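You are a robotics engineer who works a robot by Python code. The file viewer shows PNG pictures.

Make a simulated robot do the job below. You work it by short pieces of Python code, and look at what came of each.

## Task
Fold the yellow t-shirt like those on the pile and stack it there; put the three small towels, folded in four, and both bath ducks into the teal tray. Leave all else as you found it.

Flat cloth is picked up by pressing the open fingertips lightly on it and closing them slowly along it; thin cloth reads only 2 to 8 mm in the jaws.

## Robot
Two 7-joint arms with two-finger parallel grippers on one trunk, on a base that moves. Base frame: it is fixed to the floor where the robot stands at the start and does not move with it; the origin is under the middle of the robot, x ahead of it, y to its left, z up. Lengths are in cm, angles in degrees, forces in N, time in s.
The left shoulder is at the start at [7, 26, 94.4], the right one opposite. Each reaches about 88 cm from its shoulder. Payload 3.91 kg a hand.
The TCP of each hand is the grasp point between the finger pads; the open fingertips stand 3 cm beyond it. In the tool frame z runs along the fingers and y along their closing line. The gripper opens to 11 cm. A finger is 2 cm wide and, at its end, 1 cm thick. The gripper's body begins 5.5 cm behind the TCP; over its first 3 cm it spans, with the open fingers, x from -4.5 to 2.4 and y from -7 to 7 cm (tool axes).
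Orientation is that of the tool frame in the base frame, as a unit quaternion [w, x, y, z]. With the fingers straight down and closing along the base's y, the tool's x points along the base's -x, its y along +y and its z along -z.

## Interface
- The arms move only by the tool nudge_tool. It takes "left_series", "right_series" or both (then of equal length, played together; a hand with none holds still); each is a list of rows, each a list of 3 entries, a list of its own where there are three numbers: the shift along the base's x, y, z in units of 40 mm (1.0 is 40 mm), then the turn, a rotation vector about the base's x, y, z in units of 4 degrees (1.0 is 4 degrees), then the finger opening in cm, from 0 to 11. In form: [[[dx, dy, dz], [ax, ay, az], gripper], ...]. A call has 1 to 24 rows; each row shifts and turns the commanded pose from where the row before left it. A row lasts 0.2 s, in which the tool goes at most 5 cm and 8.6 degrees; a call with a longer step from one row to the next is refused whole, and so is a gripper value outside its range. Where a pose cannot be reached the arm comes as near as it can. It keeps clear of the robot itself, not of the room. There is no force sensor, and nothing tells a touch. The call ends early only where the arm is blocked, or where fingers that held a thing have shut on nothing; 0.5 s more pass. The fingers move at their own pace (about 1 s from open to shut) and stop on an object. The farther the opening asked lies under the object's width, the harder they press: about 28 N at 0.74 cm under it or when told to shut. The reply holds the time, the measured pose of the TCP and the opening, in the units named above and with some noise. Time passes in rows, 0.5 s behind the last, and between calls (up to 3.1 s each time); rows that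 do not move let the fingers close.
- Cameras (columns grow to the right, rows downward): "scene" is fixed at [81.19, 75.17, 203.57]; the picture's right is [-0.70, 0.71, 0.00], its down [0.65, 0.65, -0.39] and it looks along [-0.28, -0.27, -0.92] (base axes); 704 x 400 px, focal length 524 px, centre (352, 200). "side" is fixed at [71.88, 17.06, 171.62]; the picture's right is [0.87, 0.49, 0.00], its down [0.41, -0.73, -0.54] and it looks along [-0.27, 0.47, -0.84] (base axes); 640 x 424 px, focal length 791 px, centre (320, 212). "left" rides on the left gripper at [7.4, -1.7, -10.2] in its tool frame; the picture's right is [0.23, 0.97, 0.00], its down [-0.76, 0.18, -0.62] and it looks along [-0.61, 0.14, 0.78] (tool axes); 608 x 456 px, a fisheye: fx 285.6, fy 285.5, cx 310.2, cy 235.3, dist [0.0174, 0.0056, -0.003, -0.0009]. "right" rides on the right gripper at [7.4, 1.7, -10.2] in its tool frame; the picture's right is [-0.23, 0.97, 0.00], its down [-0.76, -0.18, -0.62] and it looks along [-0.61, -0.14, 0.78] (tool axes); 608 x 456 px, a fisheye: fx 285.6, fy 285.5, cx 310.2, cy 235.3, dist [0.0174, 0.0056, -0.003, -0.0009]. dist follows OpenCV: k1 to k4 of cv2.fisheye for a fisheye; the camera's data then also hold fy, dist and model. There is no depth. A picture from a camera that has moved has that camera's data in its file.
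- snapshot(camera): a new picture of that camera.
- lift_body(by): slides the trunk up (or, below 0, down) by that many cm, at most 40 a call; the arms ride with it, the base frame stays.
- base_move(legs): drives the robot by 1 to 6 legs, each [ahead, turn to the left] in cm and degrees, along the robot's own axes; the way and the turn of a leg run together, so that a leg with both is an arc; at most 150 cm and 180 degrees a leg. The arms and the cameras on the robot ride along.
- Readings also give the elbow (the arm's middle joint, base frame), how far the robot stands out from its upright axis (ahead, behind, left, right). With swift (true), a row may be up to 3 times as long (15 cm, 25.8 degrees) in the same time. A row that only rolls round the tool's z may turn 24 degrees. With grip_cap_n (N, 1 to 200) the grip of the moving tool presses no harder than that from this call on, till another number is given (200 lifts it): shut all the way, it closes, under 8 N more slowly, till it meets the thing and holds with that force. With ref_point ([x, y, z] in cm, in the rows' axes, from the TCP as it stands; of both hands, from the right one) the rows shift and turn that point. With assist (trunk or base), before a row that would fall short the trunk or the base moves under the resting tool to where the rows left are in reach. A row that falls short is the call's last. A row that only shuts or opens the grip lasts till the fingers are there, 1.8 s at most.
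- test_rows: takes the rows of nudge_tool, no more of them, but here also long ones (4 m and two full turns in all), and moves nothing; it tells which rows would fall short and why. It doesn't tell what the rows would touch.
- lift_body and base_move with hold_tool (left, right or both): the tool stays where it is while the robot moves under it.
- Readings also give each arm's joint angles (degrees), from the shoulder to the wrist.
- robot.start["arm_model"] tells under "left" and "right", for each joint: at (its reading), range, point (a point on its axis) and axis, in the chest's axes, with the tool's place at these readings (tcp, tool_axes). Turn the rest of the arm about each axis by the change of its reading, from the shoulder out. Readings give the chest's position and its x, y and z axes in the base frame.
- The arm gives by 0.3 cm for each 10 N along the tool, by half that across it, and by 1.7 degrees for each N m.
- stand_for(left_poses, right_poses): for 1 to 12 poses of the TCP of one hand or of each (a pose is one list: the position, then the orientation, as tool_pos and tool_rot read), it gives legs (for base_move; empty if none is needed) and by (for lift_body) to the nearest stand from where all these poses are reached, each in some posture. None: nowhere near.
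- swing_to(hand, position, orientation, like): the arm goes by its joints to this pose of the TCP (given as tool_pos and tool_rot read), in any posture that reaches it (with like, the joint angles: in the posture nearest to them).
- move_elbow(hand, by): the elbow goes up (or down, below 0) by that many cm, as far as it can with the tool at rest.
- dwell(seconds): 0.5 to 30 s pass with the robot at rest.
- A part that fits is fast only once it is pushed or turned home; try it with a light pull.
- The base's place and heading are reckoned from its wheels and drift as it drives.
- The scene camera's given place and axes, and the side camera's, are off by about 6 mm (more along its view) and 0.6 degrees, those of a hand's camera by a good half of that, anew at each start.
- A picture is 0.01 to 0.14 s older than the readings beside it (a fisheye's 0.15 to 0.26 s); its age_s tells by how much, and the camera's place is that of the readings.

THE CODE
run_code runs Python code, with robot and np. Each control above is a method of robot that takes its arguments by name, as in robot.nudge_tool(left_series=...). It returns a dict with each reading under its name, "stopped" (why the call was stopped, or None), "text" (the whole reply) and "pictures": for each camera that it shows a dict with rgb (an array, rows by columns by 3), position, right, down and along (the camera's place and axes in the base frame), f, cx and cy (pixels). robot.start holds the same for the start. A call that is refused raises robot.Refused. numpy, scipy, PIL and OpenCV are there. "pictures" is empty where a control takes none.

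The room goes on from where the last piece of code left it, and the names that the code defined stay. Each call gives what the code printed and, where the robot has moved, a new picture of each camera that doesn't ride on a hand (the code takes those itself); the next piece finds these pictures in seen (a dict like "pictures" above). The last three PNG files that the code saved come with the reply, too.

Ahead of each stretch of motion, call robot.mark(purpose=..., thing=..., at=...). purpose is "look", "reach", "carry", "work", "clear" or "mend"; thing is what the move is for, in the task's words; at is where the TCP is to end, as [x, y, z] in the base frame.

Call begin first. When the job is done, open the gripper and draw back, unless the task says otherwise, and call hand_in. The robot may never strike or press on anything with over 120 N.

Request:
begin()

```text
The code runs in /workdir/runs/start0.
time: 0.0
left_tool_pos: [37.93, 41.09, 97.51]
left_tool_rot: [0.0, 0.0, 1.0, 0.0]
left_width: 10.99
left_joint angles: [-8.0, 139.1, 27.3, 115.8, -75.1, 48.5, 138.6]
left_elbow: [13.8, 49.7, 123.3]
right_tool_pos: [31.02, 6.27, 103.25]
right_tool_rot: [0.001, -0.001, 1.0, 0.001]
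right_width: 10.99
right_joint angles: [153.7, -4.8, -94.1, 96.0, -65.4, 61.2, -157.1]
right_elbow: [23.8, -19.8, 127.9]
trunk travel left (down, up): [-45.4, 48.6]
robot x, y, heading: [0.06, 0.04, 0.1]
stands out: [43.0, 28.0, 58.0, 32.0]
chest position: [0.01, 0.02, 94.4]
chest axes: [[1.0, 0.0, -0.0001], [0.0, 1.0, -0.0002], [0.0001, 0.0002, 1.0]]
at 0 s; pictures: scene, side
```

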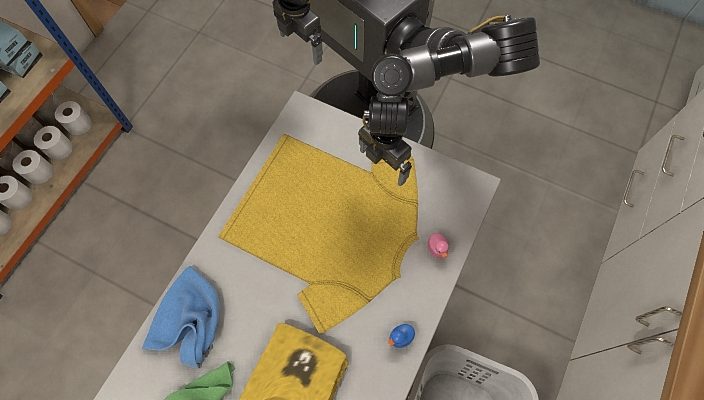

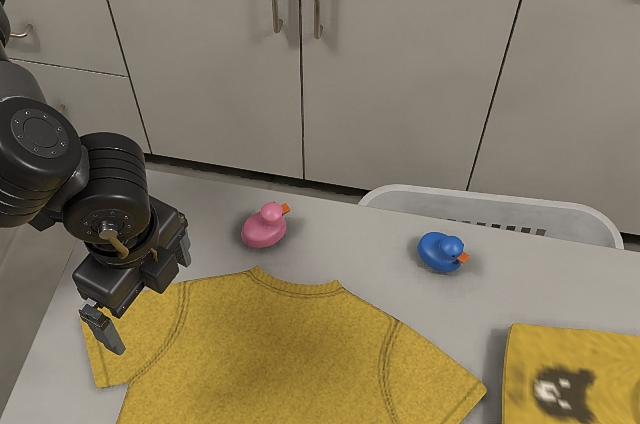

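```python
from PIL import Image
import json
print(robot.start.keys())
for k,v in robot.start.items():
    if k not in('pictures','text'): print(k, v)
P={}
for c in ['scene','side','left','right']:
    r=robot.snapshot(camera=c)
    p=r['pictures'][c]; P[c]=p
    print(c,{k:v for k,v in p.items() if k!='rgb'})
    im=Image.fromarray(p['rgb'])
    im.resize((im.width*2,im.height*2),Image.LANCZOS).save(f'{c}0.png')
```

```text
dict_keys(['stopped', 'text', 'time', 'left_tool_pos', 'left_tool_rot', 'left_width', 'left_joint angles', 'left_elbow', 'right_tool_pos', 'right_tool_rot', 'right_width', 'right_joint angles', 'right_elbow', 'trunk travel left (down, up)', 'robot x, y, heading', 'stands out', 'chest position', 'chest axes', 'pictures', 'arm_model'])
stopped None
time 0.0
left_tool_pos [37.93, 41.09, 97.51]
left_tool_rot [0.0, 0.0, 1.0, 0.0]
left_width 10.99
left_joint angles [-8.0, 139.1, 27.3, 115.8, -75.1, 48.5, 138.6]
left_elbow [13.8, 49.7, 123.3]
right_tool_pos [31.02, 6.27, 103.25]
right_tool_rot [0.001, -0.001, 1.0, 0.001]
right_width 10.99
right_joint angles [153.7, -4.8, -94.1, 96.0, -65.4, 61.2, -157.1]
right_elbow [23.8, -19.8, 127.9]
trunk travel left (down, up) [-45.4, 48.6]
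robot x, y, heading [0.06, 0.04, 0.1]
stands out [43.0, 28.0, 58.0, 32.0]
chest position [0.01, 0.02, 94.4]
chest axes [[1.0, 0.0, -0.0001], [0.0, 1.0, -0.0002], [0.0001, 0.0002, 1.0]]
arm_model {'left': {'at': [-7.99, 139.14, 27.26, 115.82, -75.13, 48.54, 138.58], 'range': [[-66.0, 170.0], [-23.0, 147.0], [-147.0, 147.0], [2.0, 144.0], [-84.0, 84.0], [-115.0, 115.0], [-172.0, 172.0]], 'point': [[6.99, 18.76, 0.01], [6.99, 25.99, 0.01], [8.18, 33.42, 8.52], [13.82, 49.67, 28.9], [33.56, 37.18, 27.27], [37.91, 41.03, 22.14], [37.91, 41.03, 16.64]], 'axis': [[0.0, -1.0, -0.0002], [0.9903, 0.0, -0.1388], [-0.105, -0.654, -0.7491], [0.3728, 0.6725, -0.6394], [-0.4961, -0.4378, -0.7498], [-0.6622, 0.7493, 0.0005], [0.0, -0.0008, 1.0]], 'slides': [False, False, False, False, False, False, False], 'tcp': [37.91, 41.04, 3.14], 'tool_axes': [[-1.0, -0.0009, 0.0], [-0.0009, 1.0, 0.0008], [0.0, 0.0008, -1.0]]}, 'right': {'at': [153.66, -4.8, -94.07, 95.97, -65.43, 61.19, -157.07], 'range': [[-66.0, 170.0], [-23.0, 147.0], [-147.0, 147.0], [2.0, 144.0], [-84.0, 84.0], [-115.0, 115.0], [-172.0, 172.0]], 'point': [[6.99, -18.8, 0.0], [6.99, -26.04, 0.0], [12.01, -25.09, 10.14], [23.8, -19.79, 33.47], [24.71, 3.53, 31.58], [30.97, 6.19, 27.86], [30.98, 6.2, 22.36]], 'axis': [[0.0, -1.0, -0.0002], [0.8963, 0.0001, -0.4435], [0.442, 0.0835, 0.8931], [-0.8966, 0.0706, 0.4371], [0.4423, 0.1865, 0.8772], [-0.3906, 0.9205, 0.0012], [0.0015, 0.002, -1.0]], 'slides': [False, False, False, False, False, False, False], 'tcp': [31.0, 6.23, 8.86], 'tool_axes': [[-1.0, -0.0011, -0.0015], [-0.0011, 1.0, 0.002], [0.0015, 0.002, -1.0]]}}
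scene {'position': array([ 81.19,  75.17, 203.57]), 'right': array([-0.7037,  0.7105,  0.    ]), 'down': array([ 0.6543,  0.648 , -0.3898]), 'along': array([-0.277 , -0.2743, -0.9209]), 'f': 524.1, 'cx': 352.0, 'cy': 200.0, 'age_s': 0.075}
side {'position': array([ 71.88,  17.06, 171.62]), 'right': array([0.8705, 0.4922, 0.    ]), 'down': array([ 0.414 , -0.7323, -0.5407]), 'along': array([-0.2661,  0.4707, -0.8412]), 'f': 791.2, 'cx': 320.0, 'cy': 212.0, 'age_s': 0.09}
left {'position': array([ 30.55,  39.42, 107.72]), 'right': array([-2.282e-01,  9.736e-01, -7.000e-04]), 'down': array([0.7617, 0.179 , 0.6227]), 'along': array([ 0.6064,  0.1417, -0.7824]), 'f': 285.6, 'cx': 310.2, 'cy': 235.3, 'fy': 285.5, 'dist': array([ 0.0174,  0.0056, -0.003 , -0.0009]), 'model': 'fisheye', 'age_s': 0.241}
right {'position': array([ 23.51,   8.09, 113.48]), 'right': array([2.261e-01, 9.741e-01, 7.000e-04]), 'down': array([ 0.7612, -0.1771,  0.6238]), 'along': array([ 0.6078, -0.1405, -0.7816]), 'f': 285.6, 'cx': 310.2, 'cy': 235.3, 'fy': 285.5, 'dist': array([ 0.0174,  0.0056, -0.003 , -0.0009]), 'model': 'fisheye', 'age_s': 0.217}
at 0 s; pictures: side0.png, left0.png, right0.png
```

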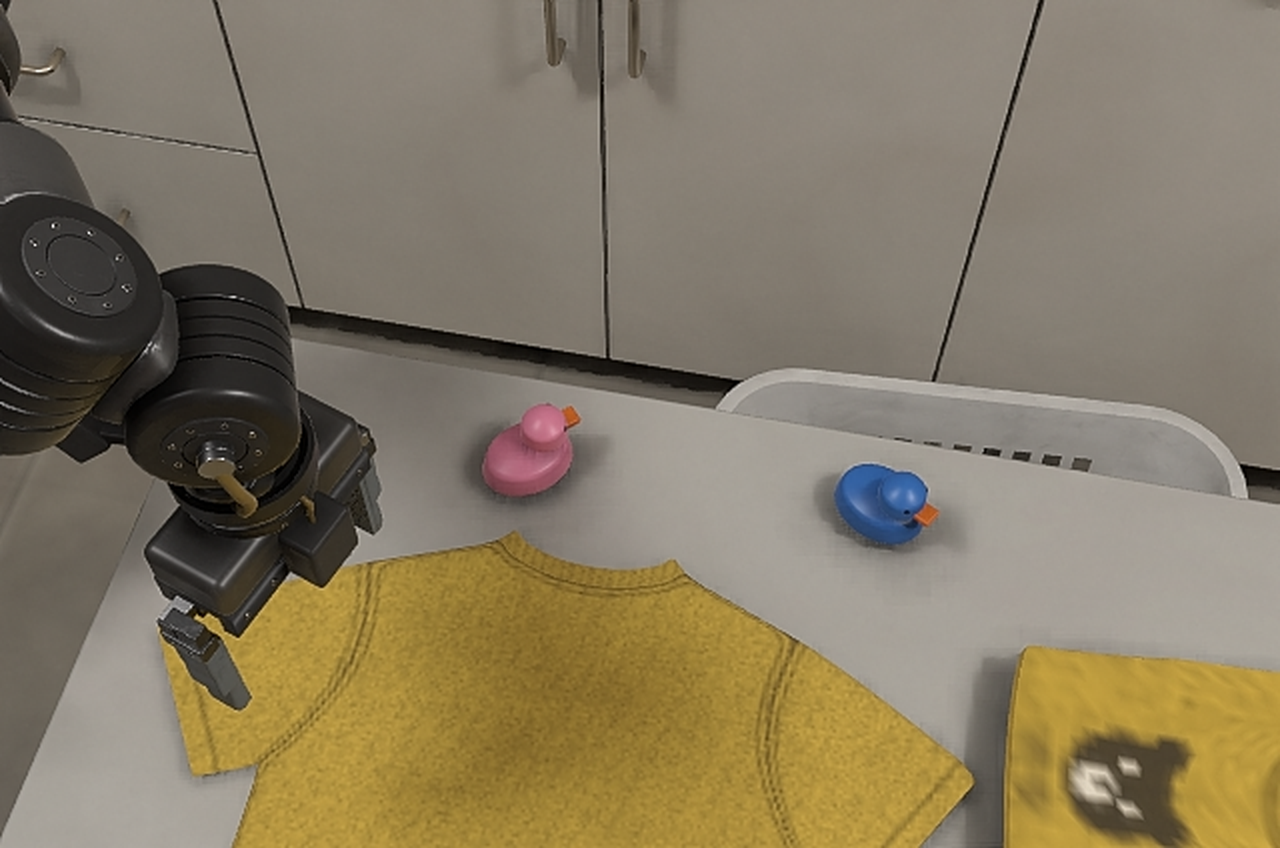

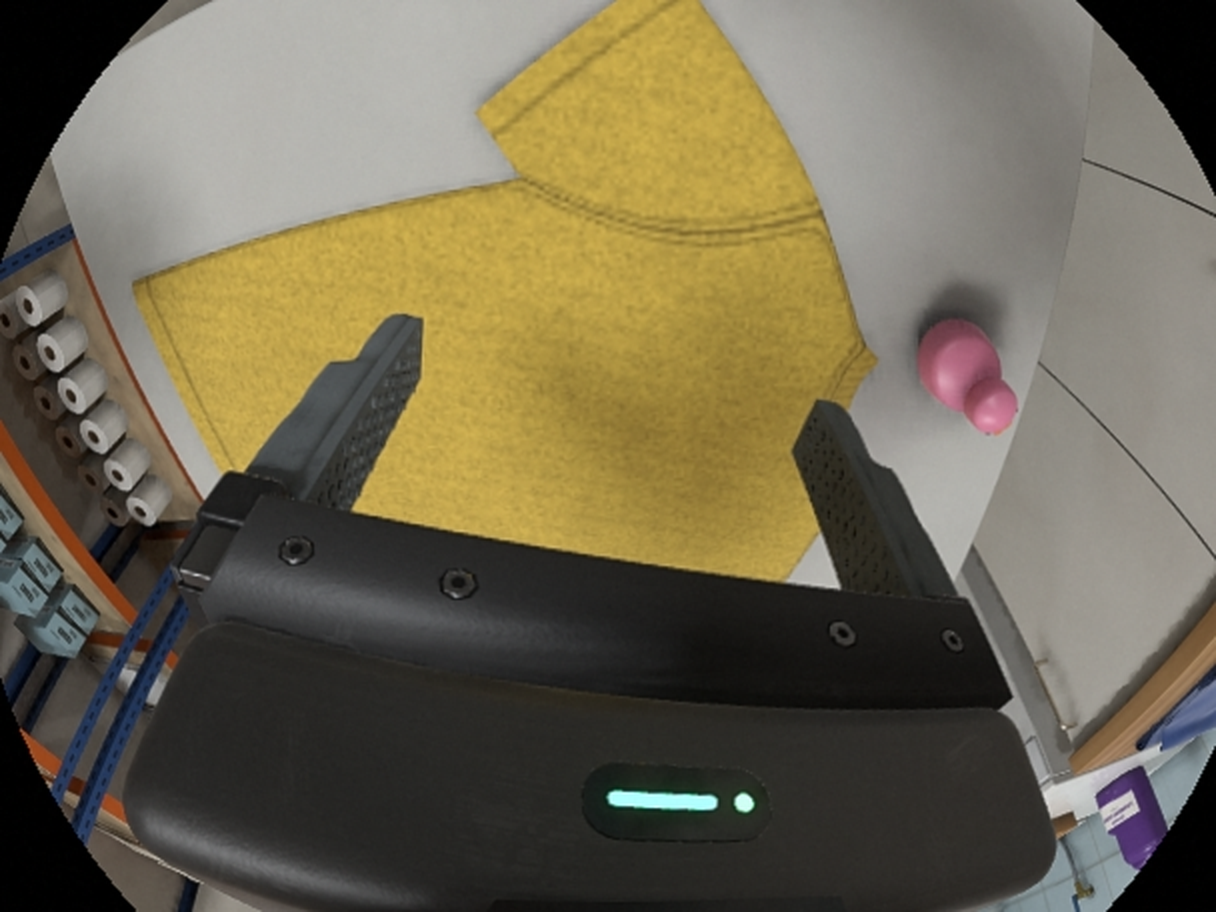

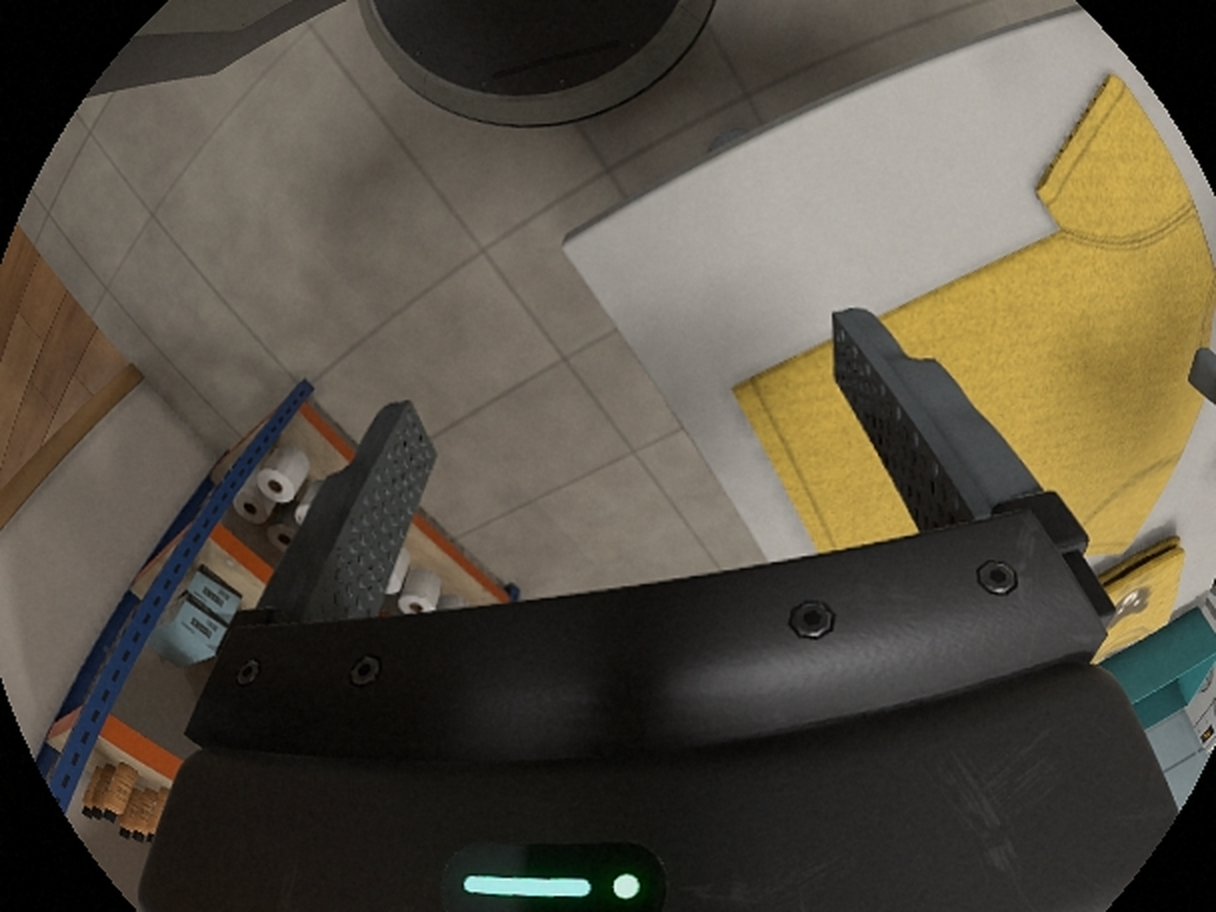

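View /workdir/runs/start0/scene0.png

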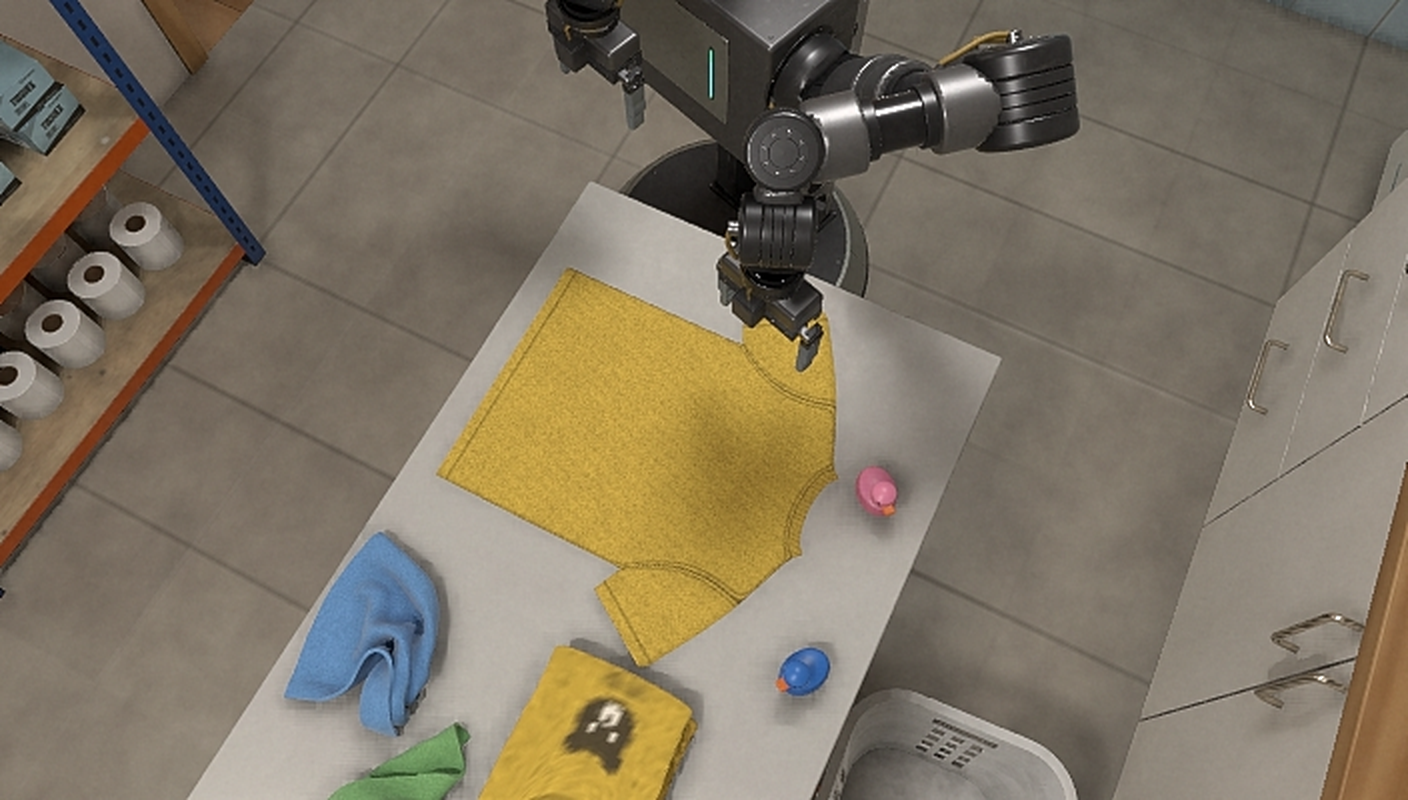

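```python
import cv2
from scipy.spatial.transform import Rotation as R
from PIL import ImageDraw
def ray(p,u,v):
    if p.get('model')=='fisheye':
        K=np.array([[p['f'],0,p['cx']],[0,p['fy'],p['cy']],[0,0,1.]])
        x=(u-p['cx'])/p['f'];y=(v-p['cy'])/p['fy']
        td=np.hypot(x,y);k=p['dist'];t=td
        for _ in range(20):
            t=td/(1+k[0]*t**2+k[1]*t**4+k[2]*t**6+k[3]*t**8)
        s=np.sin(t)/max(td,1e-9)
        d=x*s*p['right']+y*s*p['down']+np.cos(t)*p['along']
    else:
        d=(u-p['cx'])/p['f']*p['right']+(v-p['cy'])/p['f']*p['down']+p['along']
    return np.array(p['position']),d/np.linalg.norm(d)
def onz(p,u,v,z):
    o,d=ray(p,u,v);return o+d*(z-o[2])/d[2]
def proj(p,X):
    X=np.asarray(X,float)-p['position']
    x=X@p['right'];y=X@p['down'];z=X@p['along']
    if p.get('model')=='fisheye':
        r=np.hypot(x,y);t=np.arctan2(r,z);k=p['dist']
        td=t*(1+k[0]*t**2+k[1]*t**4+k[2]*t**6+k[3]*t**8)
        s=td/np.maximum(r,1e-9)
        u=p['cx']+p['f']*x*s;v=p['cy']+p['fy']*y*s
        u=np.where(t<1.45,u,-10)
        return np.stack([u,v],-1)
    u=np.where(z>1,p['cx']+p['f']*x/np.maximum(z,1),-10)
    return np.stack([u,p['cy']+p['f']*y/np.maximum(z,1)],-1)
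def tri(obs):
    A=np.zeros((3,3));b=np.zeros(3);rs=[]
    for p,u,v in obs:
        o,d=ray(p,u,v);M=np.eye(3)-np.outer(d,d);A+=M;b+=M@o;rs.append((o,M))
    X=np.linalg.solve(A,b)
    return X.round(2),[round(float(np.linalg.norm(M@(X-o))),2) for o,M in rs]
S=P['scene'];D=P['side'];L=P['left'];Rr=P['right']
print('collarA',tri([(S,837/2,478/2),(D,516/2,532/2),(L,878/2,358/2)]))
print('collarB',tri([(S,802/2,554/2),(D,676/2,560/2)]))
print('sleeve far tip',tri([(S,645/2,667/2),(D,974/2,780/2)]))
print('hem near',tri([(S,569/2,268/2),(L,133/2,285/2),(Rr,733/2,389/2)]))
print('armpit near',tri([(S,742/2,343/2),(D,257/2,767/2),(L,520/2,178/2),(Rr,1060/2,232/2)]))
print('cuff near',tri([(D,194/2,777/2),(L,476/2,112/2),(Rr,1036/2,193/2)]))
print('table corner',tri([(S,590/2,181/2),(Rr,563/2,243/2)]))
print('pile corner',tri([(S,693/2,712/2),(D,1025/2,648/2)]))
print('pink head',tri([(S,883/2,494/2),(D,543/2,425/2),(L,991/2,405/2)]))
print('blue head',tri([(S,793/2,677/2),(D,903/2,493/2)]))
```

```text
collarA (array([40.15, 57.09, 80.12]), [0.48, 0.26, 0.46])
collarB (array([49.82, 60.81, 78.93]), [0.06, 0.06])
sleeve far tip (array([72.72, 56.82, 78.3 ]), [0.21, 0.21])
hem near (array([43.78, 11.68, 80.67]), [0.63, 0.4, 0.56])
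armpit near (array([35.38, 35.88, 80.81]), [0.65, 0.57, 0.38, 0.16])
cuff near (array([32.69, 33.18, 81.14]), [0.34, 0.39, 0.08])
table corner (array([31.71,  3.02, 79.92]), [0.44, 0.44])
pile corner (array([72.35, 64.73, 81.73]), [0.05, 0.05])
pink head (array([39.09, 62.9 , 84.2 ]), [0.46, 0.39, 0.59])
blue head (array([61.64, 70.17, 83.32]), [0.31, 0.31])
at 0 s; pictures: none, as the robot has not moved
```

```python
def topmap(p,z,x0,x1,y0,y1,s=8,grid=10,name=None):
    # image: right = +x , up = +y
    xs=np.arange(x0,x1,1/s);ys=np.arange(y1,y0,-1/s)
    X,Y=np.meshgrid(xs,ys)
    uv=proj(p,np.stack([X,Y,np.full_like(X,z)],-1)).astype(np.float32)
    im=cv2.remap(p['rgb'],uv[...,0],uv[...,1],cv2.INTER_CUBIC)
    im=np.ascontiguousarray(im)
    if grid:
        ov=im.copy()
        for x in np.arange(np.ceil(x0/grid)*grid,x1,grid):
            u=int(round((x-x0)*s));cv2.line(ov,(u,0),(u,im.shape[0]),(255,255,255),1)
        for y in np.arange(np.ceil(y0/grid)*grid,y1,grid):
            v=int(round((y1-y)*s));cv2.line(ov,(0,v),(im.shape[1],v),(255,255,255),1)
        im=cv2.addWeighted(im,0.7,ov,0.3,0)
        for x in np.arange(np.ceil(x0/grid)*grid,x1,grid):
            u=int(round((x-x0)*s));cv2.putText(im,'%g'%x,(u+2,12),0,0.45,(255,0,0),1,cv2.LINE_AA)
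        for y in np.arange(np.ceil(y0/grid)*grid,y1,grid):
            v=int(round((y1-y)*s));cv2.putText(im,'%g'%y,(2,v-2),0,0.45,(255,0,0),1,cv2.LINE_AA)
    if name: Image.fromarray(im).save(name)
    return im
topmap(S,80,0,130,-20,100,s=9,name='m1.png');
topmap(D,80,0,130,-20,100,s=9,name='m2.png');
im=Image.fromarray(Rr['rgb']).crop((500,230,608,400));im.resize((im.width*7,im.height*7),Image.LANCZOS).save('m3.png')
```

```text
at 0 s; pictures: m1.png, m2.png, m3.png
```

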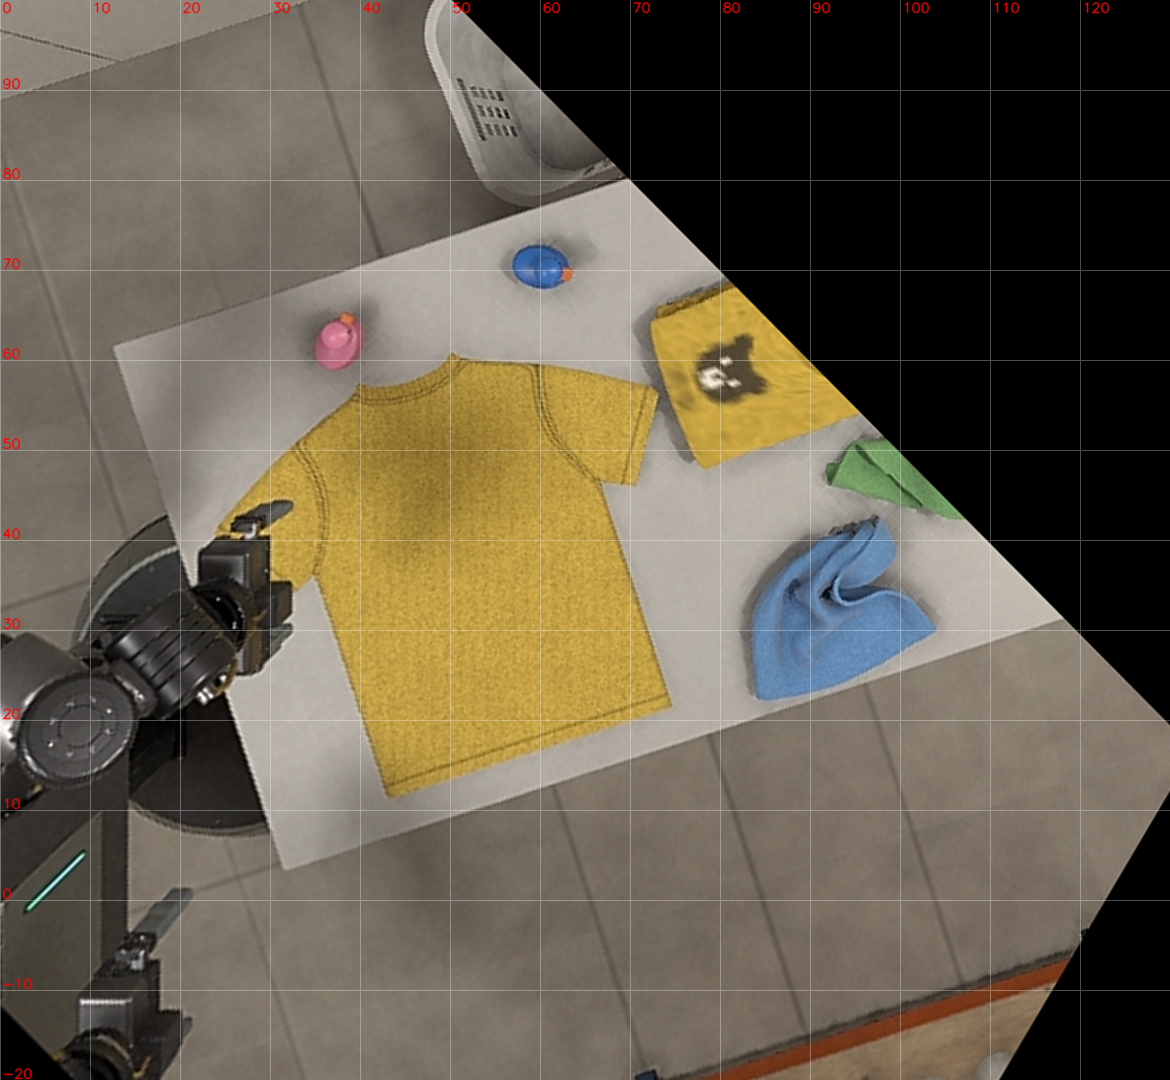

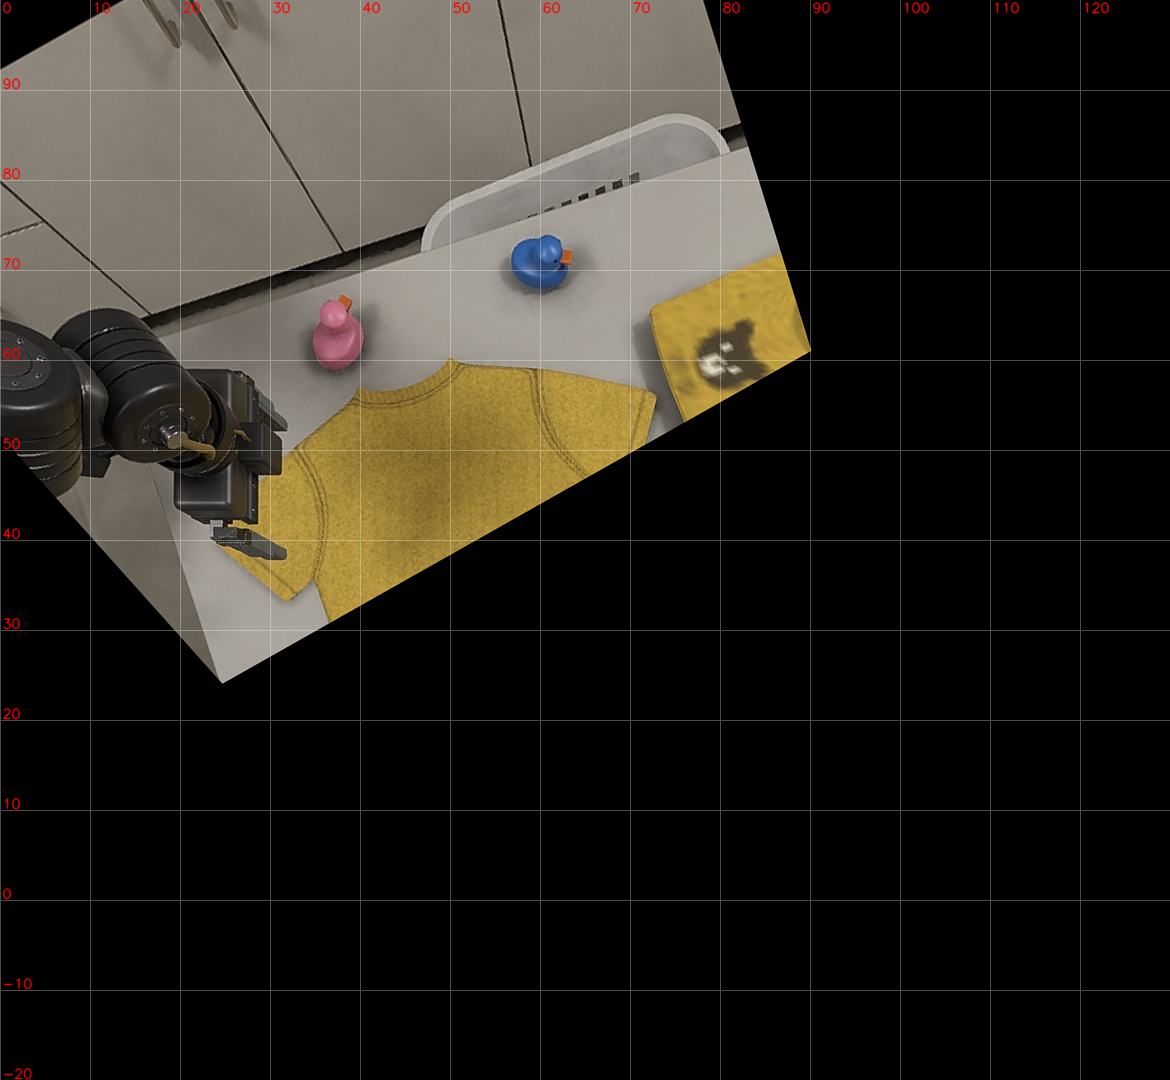

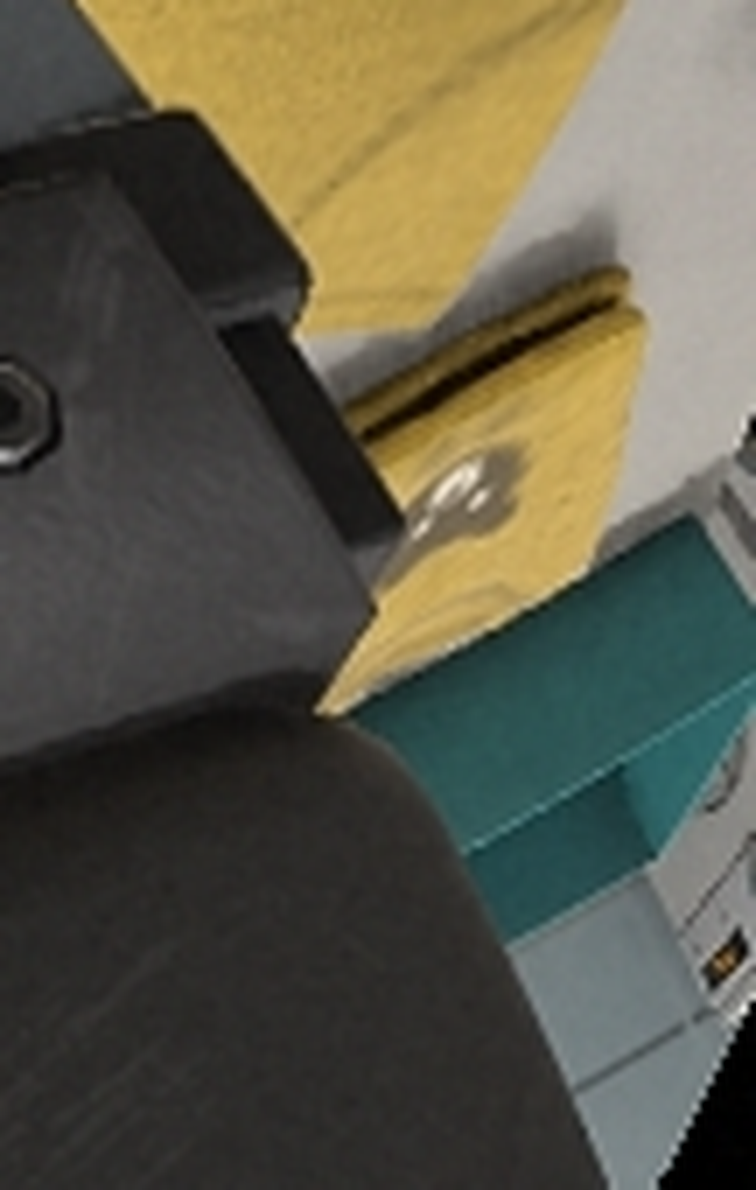

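```python
import time
topmap(S,0,-90,150,-110,130,s=5,grid=20,name='m1.png');
topmap(Rr,0,-60,180,-140,100,s=5,grid=20,name='m2.png');
C0=onz(S,590/2,181/2,80);C1=onz(S,1001/2,359/2,80);C2=onz(S,188/2,799/2,80);C3=onz(S,813/2,799/2,80)
print(C0,C1,C2,C3)
print(np.degrees(np.arctan2(*(C2-C0)[1::-1])),np.degrees(np.arctan2(*(C3-C1)[1::-1])),np.degrees(np.arctan2(*(C1-C0)[1::-1])))
print('post',tri([(S,255/2,262/2),(Rr,306/2,381/2)]))
print(onz(S,255/2,262/2,0),onz(S,0,596/2,0),onz(Rr,513/2,588/2,0),onz(Rr,728/2,138/2,0))
```

```text
[31.55797496  3.48873052 80.        ] [12.69820575 61.7533994  80.        ] [117.99399972  31.55655336  80.        ] [69.50472582 80.51438923 80.        ]
17.98984024847825 18.27638515800273 107.93631847270971
post (array([ 66.58, -82.22,  -1.34]), [0.74, 0.74])
[ 66.7438205  -80.26314165   0.        ] [146.32379794 -53.94711236   0.        ] [149.97817479 -55.714839     0.        ] [37.97451079 25.69623807  0.        ]
at 0 s; pictures: m1.png, m2.png
```

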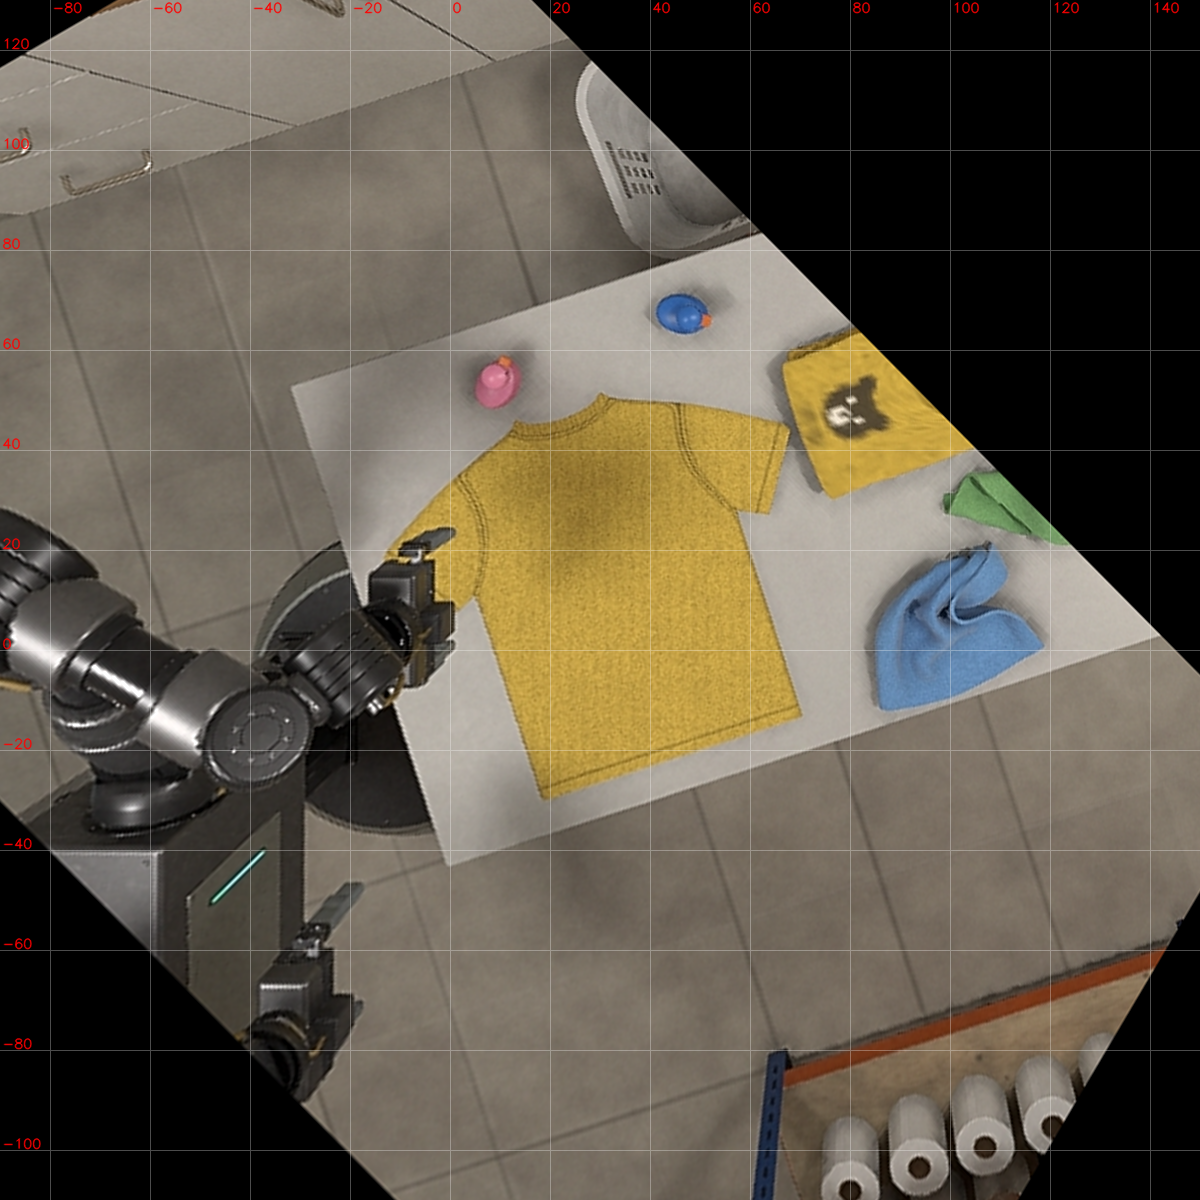

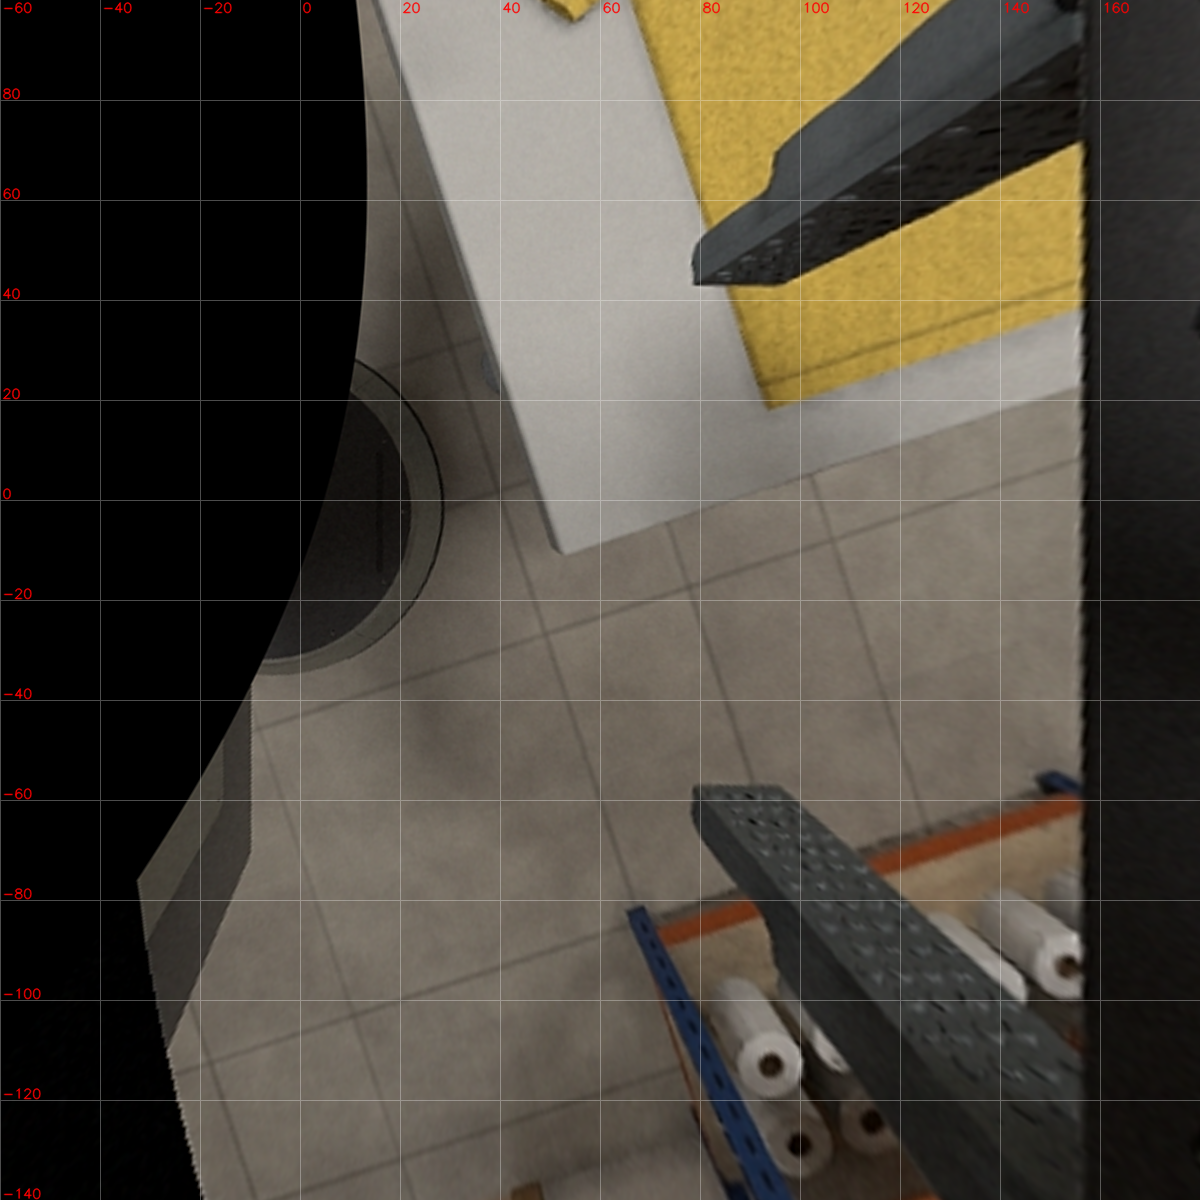

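```python
AM=robot.start['arm_model']
def fk(hand,q,full=False):
    m=AM[hand];Rm=np.eye(3);t=np.zeros(3);pts=[];axs=[]
    for i in range(7):
        p=Rm@np.array(m['point'][i])+t;a=Rm@np.array(m['axis'][i]);a/=np.linalg.norm(a)
        pts.append(p);axs.append(a)
        Ri=R.from_rotvec(a*np.radians(q[i]-m['at'][i])).as_matrix()
        Rm=Ri@Rm;t=Ri@(t-p)+p
    tcp=Rm@np.array(m['tcp'])+t;Rt=Rm@np.array(m['tool_axes']).T
    return (tcp,Rt,np.array(pts),np.array(axs)) if full else (tcp,Rt)
for h in AM:
    for q in ([0,0,0,2,0,0,0],[90,0,0,2,0,0,0],[0,0,0,90,0,0,0]):
        t,Rt,pts,axs=fk(h,q,True);print(h,q,t.round(1),pts[[1,3,4,5]].round(1).tolist(),Rt.T.round(2).tolist())
im=Image.fromarray(S['rgb']).crop((260,0,480,170));im.resize((im.width*6,im.height*6),Image.LANCZOS).save('m1.png')
im=Image.fromarray(Rr['rgb']).crop((20,0,420,130));im.resize((im.width*3,im.height*3),Image.LANCZOS).save('m2.png')
im=Image.fromarray(S['rgb']).crop((130,250,400,400));im.resize((im.width*5,im.height*5),Image.LANCZOS).save('m3.png')
```

```text
left [0, 0, 0, 2, 0, 0, 0] [  8.8  26.  -87.9] [[7.0, 26.0, 0.0], [10.1, 26.0, -37.8], [7.8, 26.0, -61.1], [8.1, 26.0, -68.9]] [[-1.0, 0.0, -0.04], [0.0, 1.0, 0.0], [0.04, 0.0, -1.0]]
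left [90, 0, 0, 2, 0, 0, 0] [94.9 26.   1.8] [[7.0, 26.0, 0.0], [44.8, 26.0, 3.1], [68.1, 26.0, 0.8], [75.9, 26.0, 1.1]] [[0.04, 0.0, -1.0], [-0.0, 1.0, 0.0], [1.0, -0.0, 0.04]]
left [0, 0, 0, 90, 0, 0, 0] [ 60.1  26.  -40.9] [[7.0, 26.0, 0.0], [10.1, 26.0, -37.8], [33.3, 26.0, -40.9], [41.1, 26.0, -40.9]] [[0.0, 0.0, -1.0], [0.0, 1.0, 0.0], [1.0, -0.0, 0.0]]
right [0, 0, 0, 2, 0, 0, 0] [  8.8 -26.  -87.9] [[7.0, -26.0, -0.0], [10.1, -26.0, -37.8], [7.8, -26.0, -61.2], [8.1, -26.0, -68.9]] [[-1.0, -0.0, -0.04], [-0.0, 1.0, 0.0], [0.04, 0.0, -1.0]]
right [90, 0, 0, 2, 0, 0, 0] [ 94.9 -26.    1.8] [[7.0, -26.0, -0.0], [44.8, -26.0, 3.1], [68.1, -26.0, 0.8], [75.9, -26.0, 1.1]] [[0.04, 0.0, -1.0], [0.0, 1.0, 0.0], [1.0, -0.0, 0.04]]
right [0, 0, 0, 90, 0, 0, 0] [ 60.1 -26.  -40.9] [[7.0, -26.0, -0.0], [10.1, -26.0, -37.8], [33.3, -26.0, -40.9], [41.1, -26.0, -40.9]] [[0.0, 0.0, -1.0], [0.0, 1.0, 0.0], [1.0, -0.0, 0.0]]
at 0 s; pictures: m1.png, m2.png, m3.png
```

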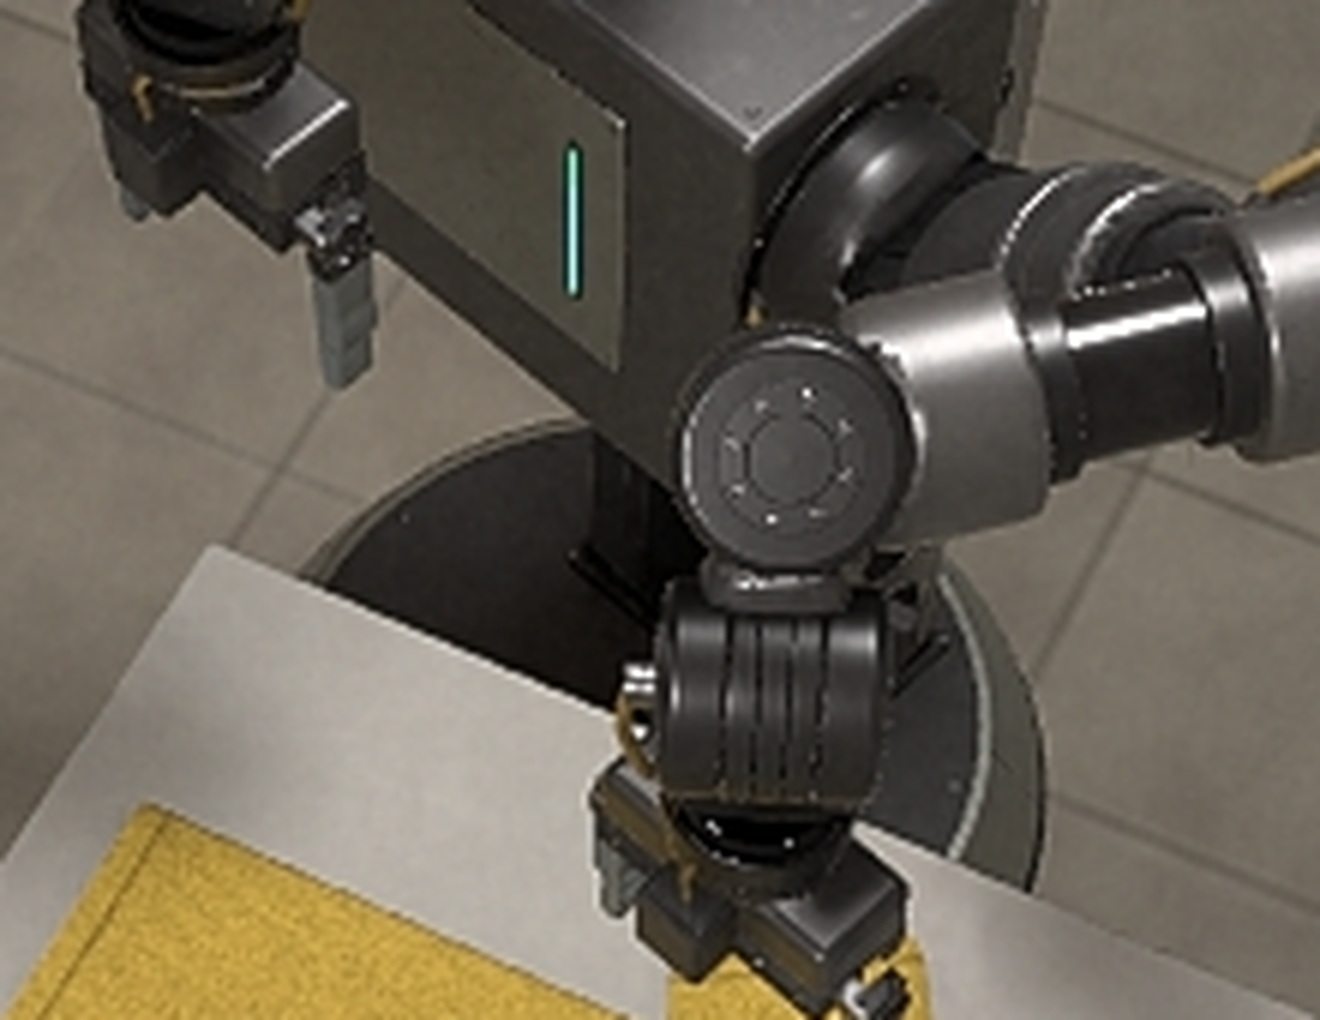

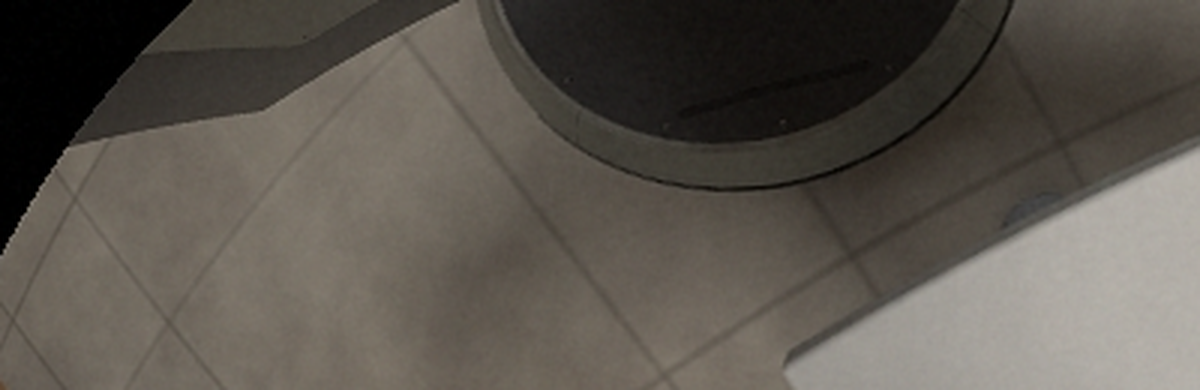

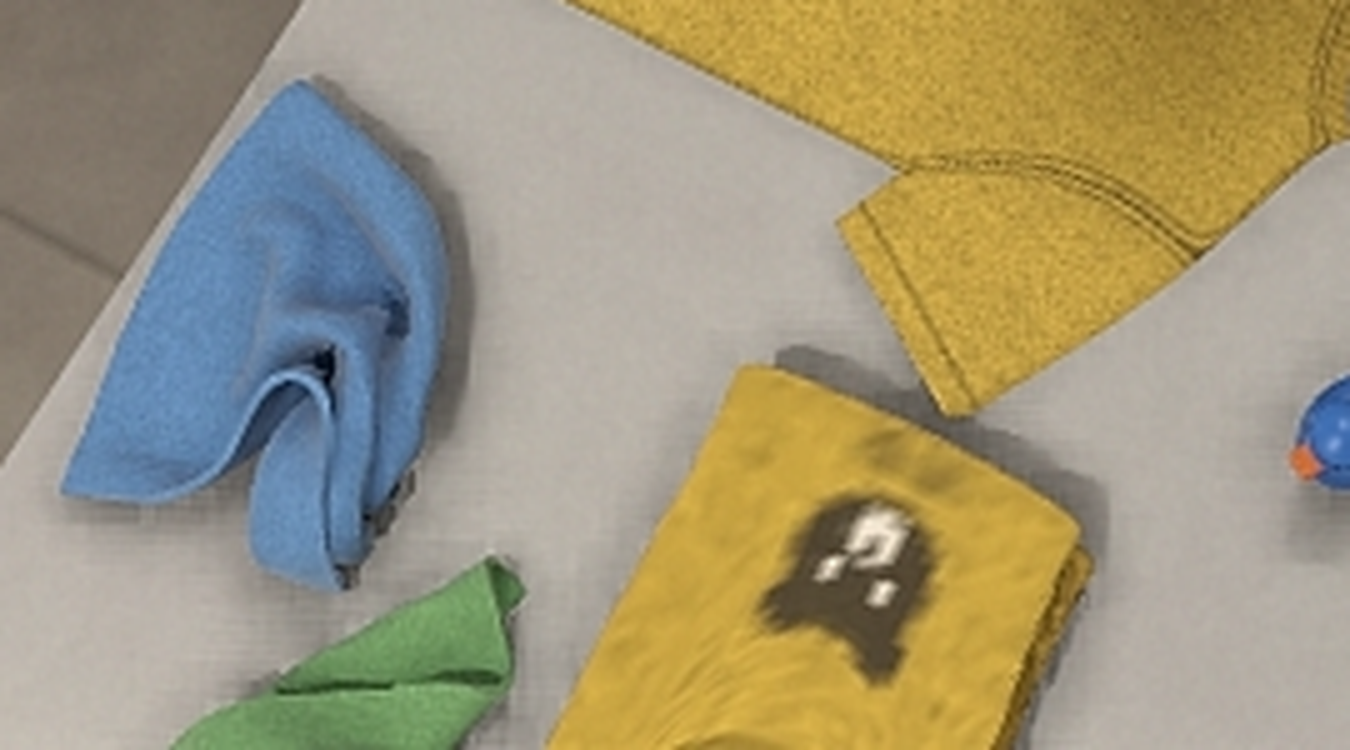

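```python
from scipy.optimize import least_squares
TH=np.radians(18.0);C0=np.array([31.55,3.45,0])
RT=R.from_euler('z',TH).as_matrix()
def T2W(p): return RT@np.array(p,float)+C0
def W2T(p): return (np.array(p,float)-C0)@RT
def onx(p,u,v,x):
    o,d=ray(p,u,v);return o+d*(x-o[0])/d[0]
for x in (12,13,14,15,16): print(x,onx(S,385,24.5,x).round(1),onx(Rr,108.3,36.7,x).round(1))
DOWN=np.array([[-1,0,0],[0,1,0],[0,0,-1.]]).T
def ik(hand,p,Rt,q0,iters=60):
    rng=np.array(AM[hand]['range']);q=np.array(q0,float)
    for it in range(iters):
        t,Rc,pts,axs=fk(hand,q,True)
        e=np.r_[p-t,20*R.from_matrix(Rt@Rc.T).as_rotvec()]
        if np.linalg.norm(e)<0.02:break
        J=np.vstack([np.cross(axs,t-pts).T,20*axs.T])
        act=np.ones(7)
        for k in range(3):
            Ja=J*act
            dq=np.degrees(Ja.T@np.linalg.solve(Ja@Ja.T+4*np.eye(6),e))
            bad=((q<=rng[:,0]+2.01)&(dq<0))|((q>=rng[:,1]-2.01)&(dq>0))
            if not bad.any():break
            act[bad]=0
        dq*=min(1,15/max(np.abs(dq).max(),1e-6))
        q=np.clip(q+dq,rng[:,0]+2,rng[:,1]-2)
    return q,np.linalg.norm(e)
t0=time.time()
for dz in (-11,-21,-31):
  for q0n,q0 in (('up',AM['left']['at']),('out',[40,60,-60,90,-30,60,0])):
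    out=[]
    for x in (25,35,45,55,62,66,70,73):
        q,e=ik('left',np.array([x,10,dz]),DOWN,q0);out.append((x,round(e,1),q.round().astype(int).tolist()))
    print(dz,q0n);[print('  ',o) for o in out]
print(time.time()-t0)
```

```text
12 [ 12.   18.  102.4] [ 12.  -19.1  73.9]
13 [ 13.   18.8 103.8] [ 13.  -16.7  77.4]
14 [ 14.   19.6 105.3] [ 14.  -14.3  80.8]
15 [ 15.   20.5 106.8] [ 15.  -12.   84.2]
16 [ 16.   21.3 108.2] [16.  -9.6 87.7]
-11 up
   (25, np.float64(15.5), [-39, 145, 50, 142, -33, 28, 170])
   (35, np.float64(11.1), [-64, 145, 87, 126, -72, 32, 170])
   (45, np.float64(9.5), [-64, 145, 91, 118, -82, 27, 170])
   (55, np.float64(11.5), [-64, 145, 89, 111, -82, 19, 170])
   (62, np.float64(14.5), [-64, 145, 87, 103, -82, 17, 161])
   (66, np.float64(16.6), [-64, 145, 87, 99, -82, 15, 157])
   (70, np.float64(18.9), [-64, 145, 87, 95, -82, 14, 153])
   (73, np.float64(20.8), [-64, 145, 87, 92, -82, 13, 150])
-11 out
   (25, np.float64(14.5), [153, 16, -145, 142, -15, 27, 170])
   (35, np.float64(9.3), [119, 17, -96, 114, -82, 39, 170])
   (45, np.float64(3.8), [118, 15, -100, 103, -82, 31, 170])
   (55, np.float64(0.0), [117, 10, -105, 86, -82, 27, 164])
   (62, np.float64(0.0), [116, 1, -116, 60, -82, 35, 145])
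   (66, np.float64(0.0), [113, -10, -133, 37, -82, 51, 131])
   (70, np.float64(1.5), [113, -12, -145, 34, -67, 60, 140])
   (73, np.float64(3.6), [110, -13, -145, 28, -66, 62, 139])
-21 up
   (25, np.float64(14.1), [-64, 145, 51, 142, -35, 6, 170])
   (35, np.float64(11.0), [-64, 145, 61, 134, -47, 10, 170])
   (45, np.float64(9.3), [-64, 145, 63, 123, -51, 12, 170])
   (55, np.float64(10.8), [-64, 145, 62, 114, -48, 10, 170])
   (62, np.float64(13.2), [-64, 145, 59, 107, -43, 10, 165])
   (66, np.float64(15.1), [-64, 145, 56, 98, -37, 18, 157])
   (70, np.float64(17.0), [-64, 145, 54, 95, -34, 18, 154])
   (73, np.float64(18.5), [-64, 145, 59, 101, -41, 2, 159])
-21 out
   (25, np.float64(13.3), [127, 17, -145, 142, -17, 3, 170])
   (35, np.float64(10.5), [130, 17, -145, 134, -21, 6, 170])
   (45, np.float64(4.2), [102, 17, -97, 105, -82, 16, 170])
   (55, np.float64(0.0), [103, 12, -101, 88, -82, 13, 165])
   (62, np.float64(0.0), [103, 4, -107, 62, -82, 18, 147])
   (66, np.float64(0.0), [102, -4, -115, 40, -82, 27, 134])
   (70, np.float64(0.5), [102, -13, -145, 30, -64, 55, 141])
   (73, np.float64(2.6), [104, -10, -145, 35, -54, 53, 149])
-31 up
   (25, np.float64(14.1), [-64, 145, 35, 142, -24, -3, 170])
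   (35, np.float64(11.9), [-64, 145, 40, 139, -28, -9, 170])
   (45, np.float64(12.0), [-64, 145, 45, 127, -33, -1, 170])
   (55, np.float64(14.1), [-64, 145, 47, 117, -33, 2, 170])
   (62, np.float64(16.9), [-64, 145, 41, 105, -23, 11, 157])
   (66, np.float64(18.4), [-64, 145, 40, 103, -20, 10, 157])
   (70, np.float64(20.3), [-64, 145, 40, 101, -19, 10, 156])
   (73, np.float64(21.9), [-64, 145, 40, 98, -19, 10, 154])
-31 out
   (25, np.float64(10.6), [103, 18, -145, 142, -19, -25, 170])
   (35, np.float64(7.9), [78, 25, -89, 119, -82, -2, 170])
   (45, np.float64(3.1), [87, 18, -95, 104, -82, 0, 170])
   (55, np.float64(0.0), [89, 12, -98, 83, -82, 0, 161])
   (62, np.float64(0.0), [89, 4, -99, 57, -82, 4, 142])
   (66, np.float64(0.0), [88, -6, -103, 29, -82, 11, 126])
   (70, np.float64(0.6), [91, -13, -145, 25, -58, 48, 143])
   (73, np.float64(0.0), [75, -12, -4, 10, -12, -85, 24])
0.6520247459411621
at 0 s; pictures: none, as the robot has not moved
```

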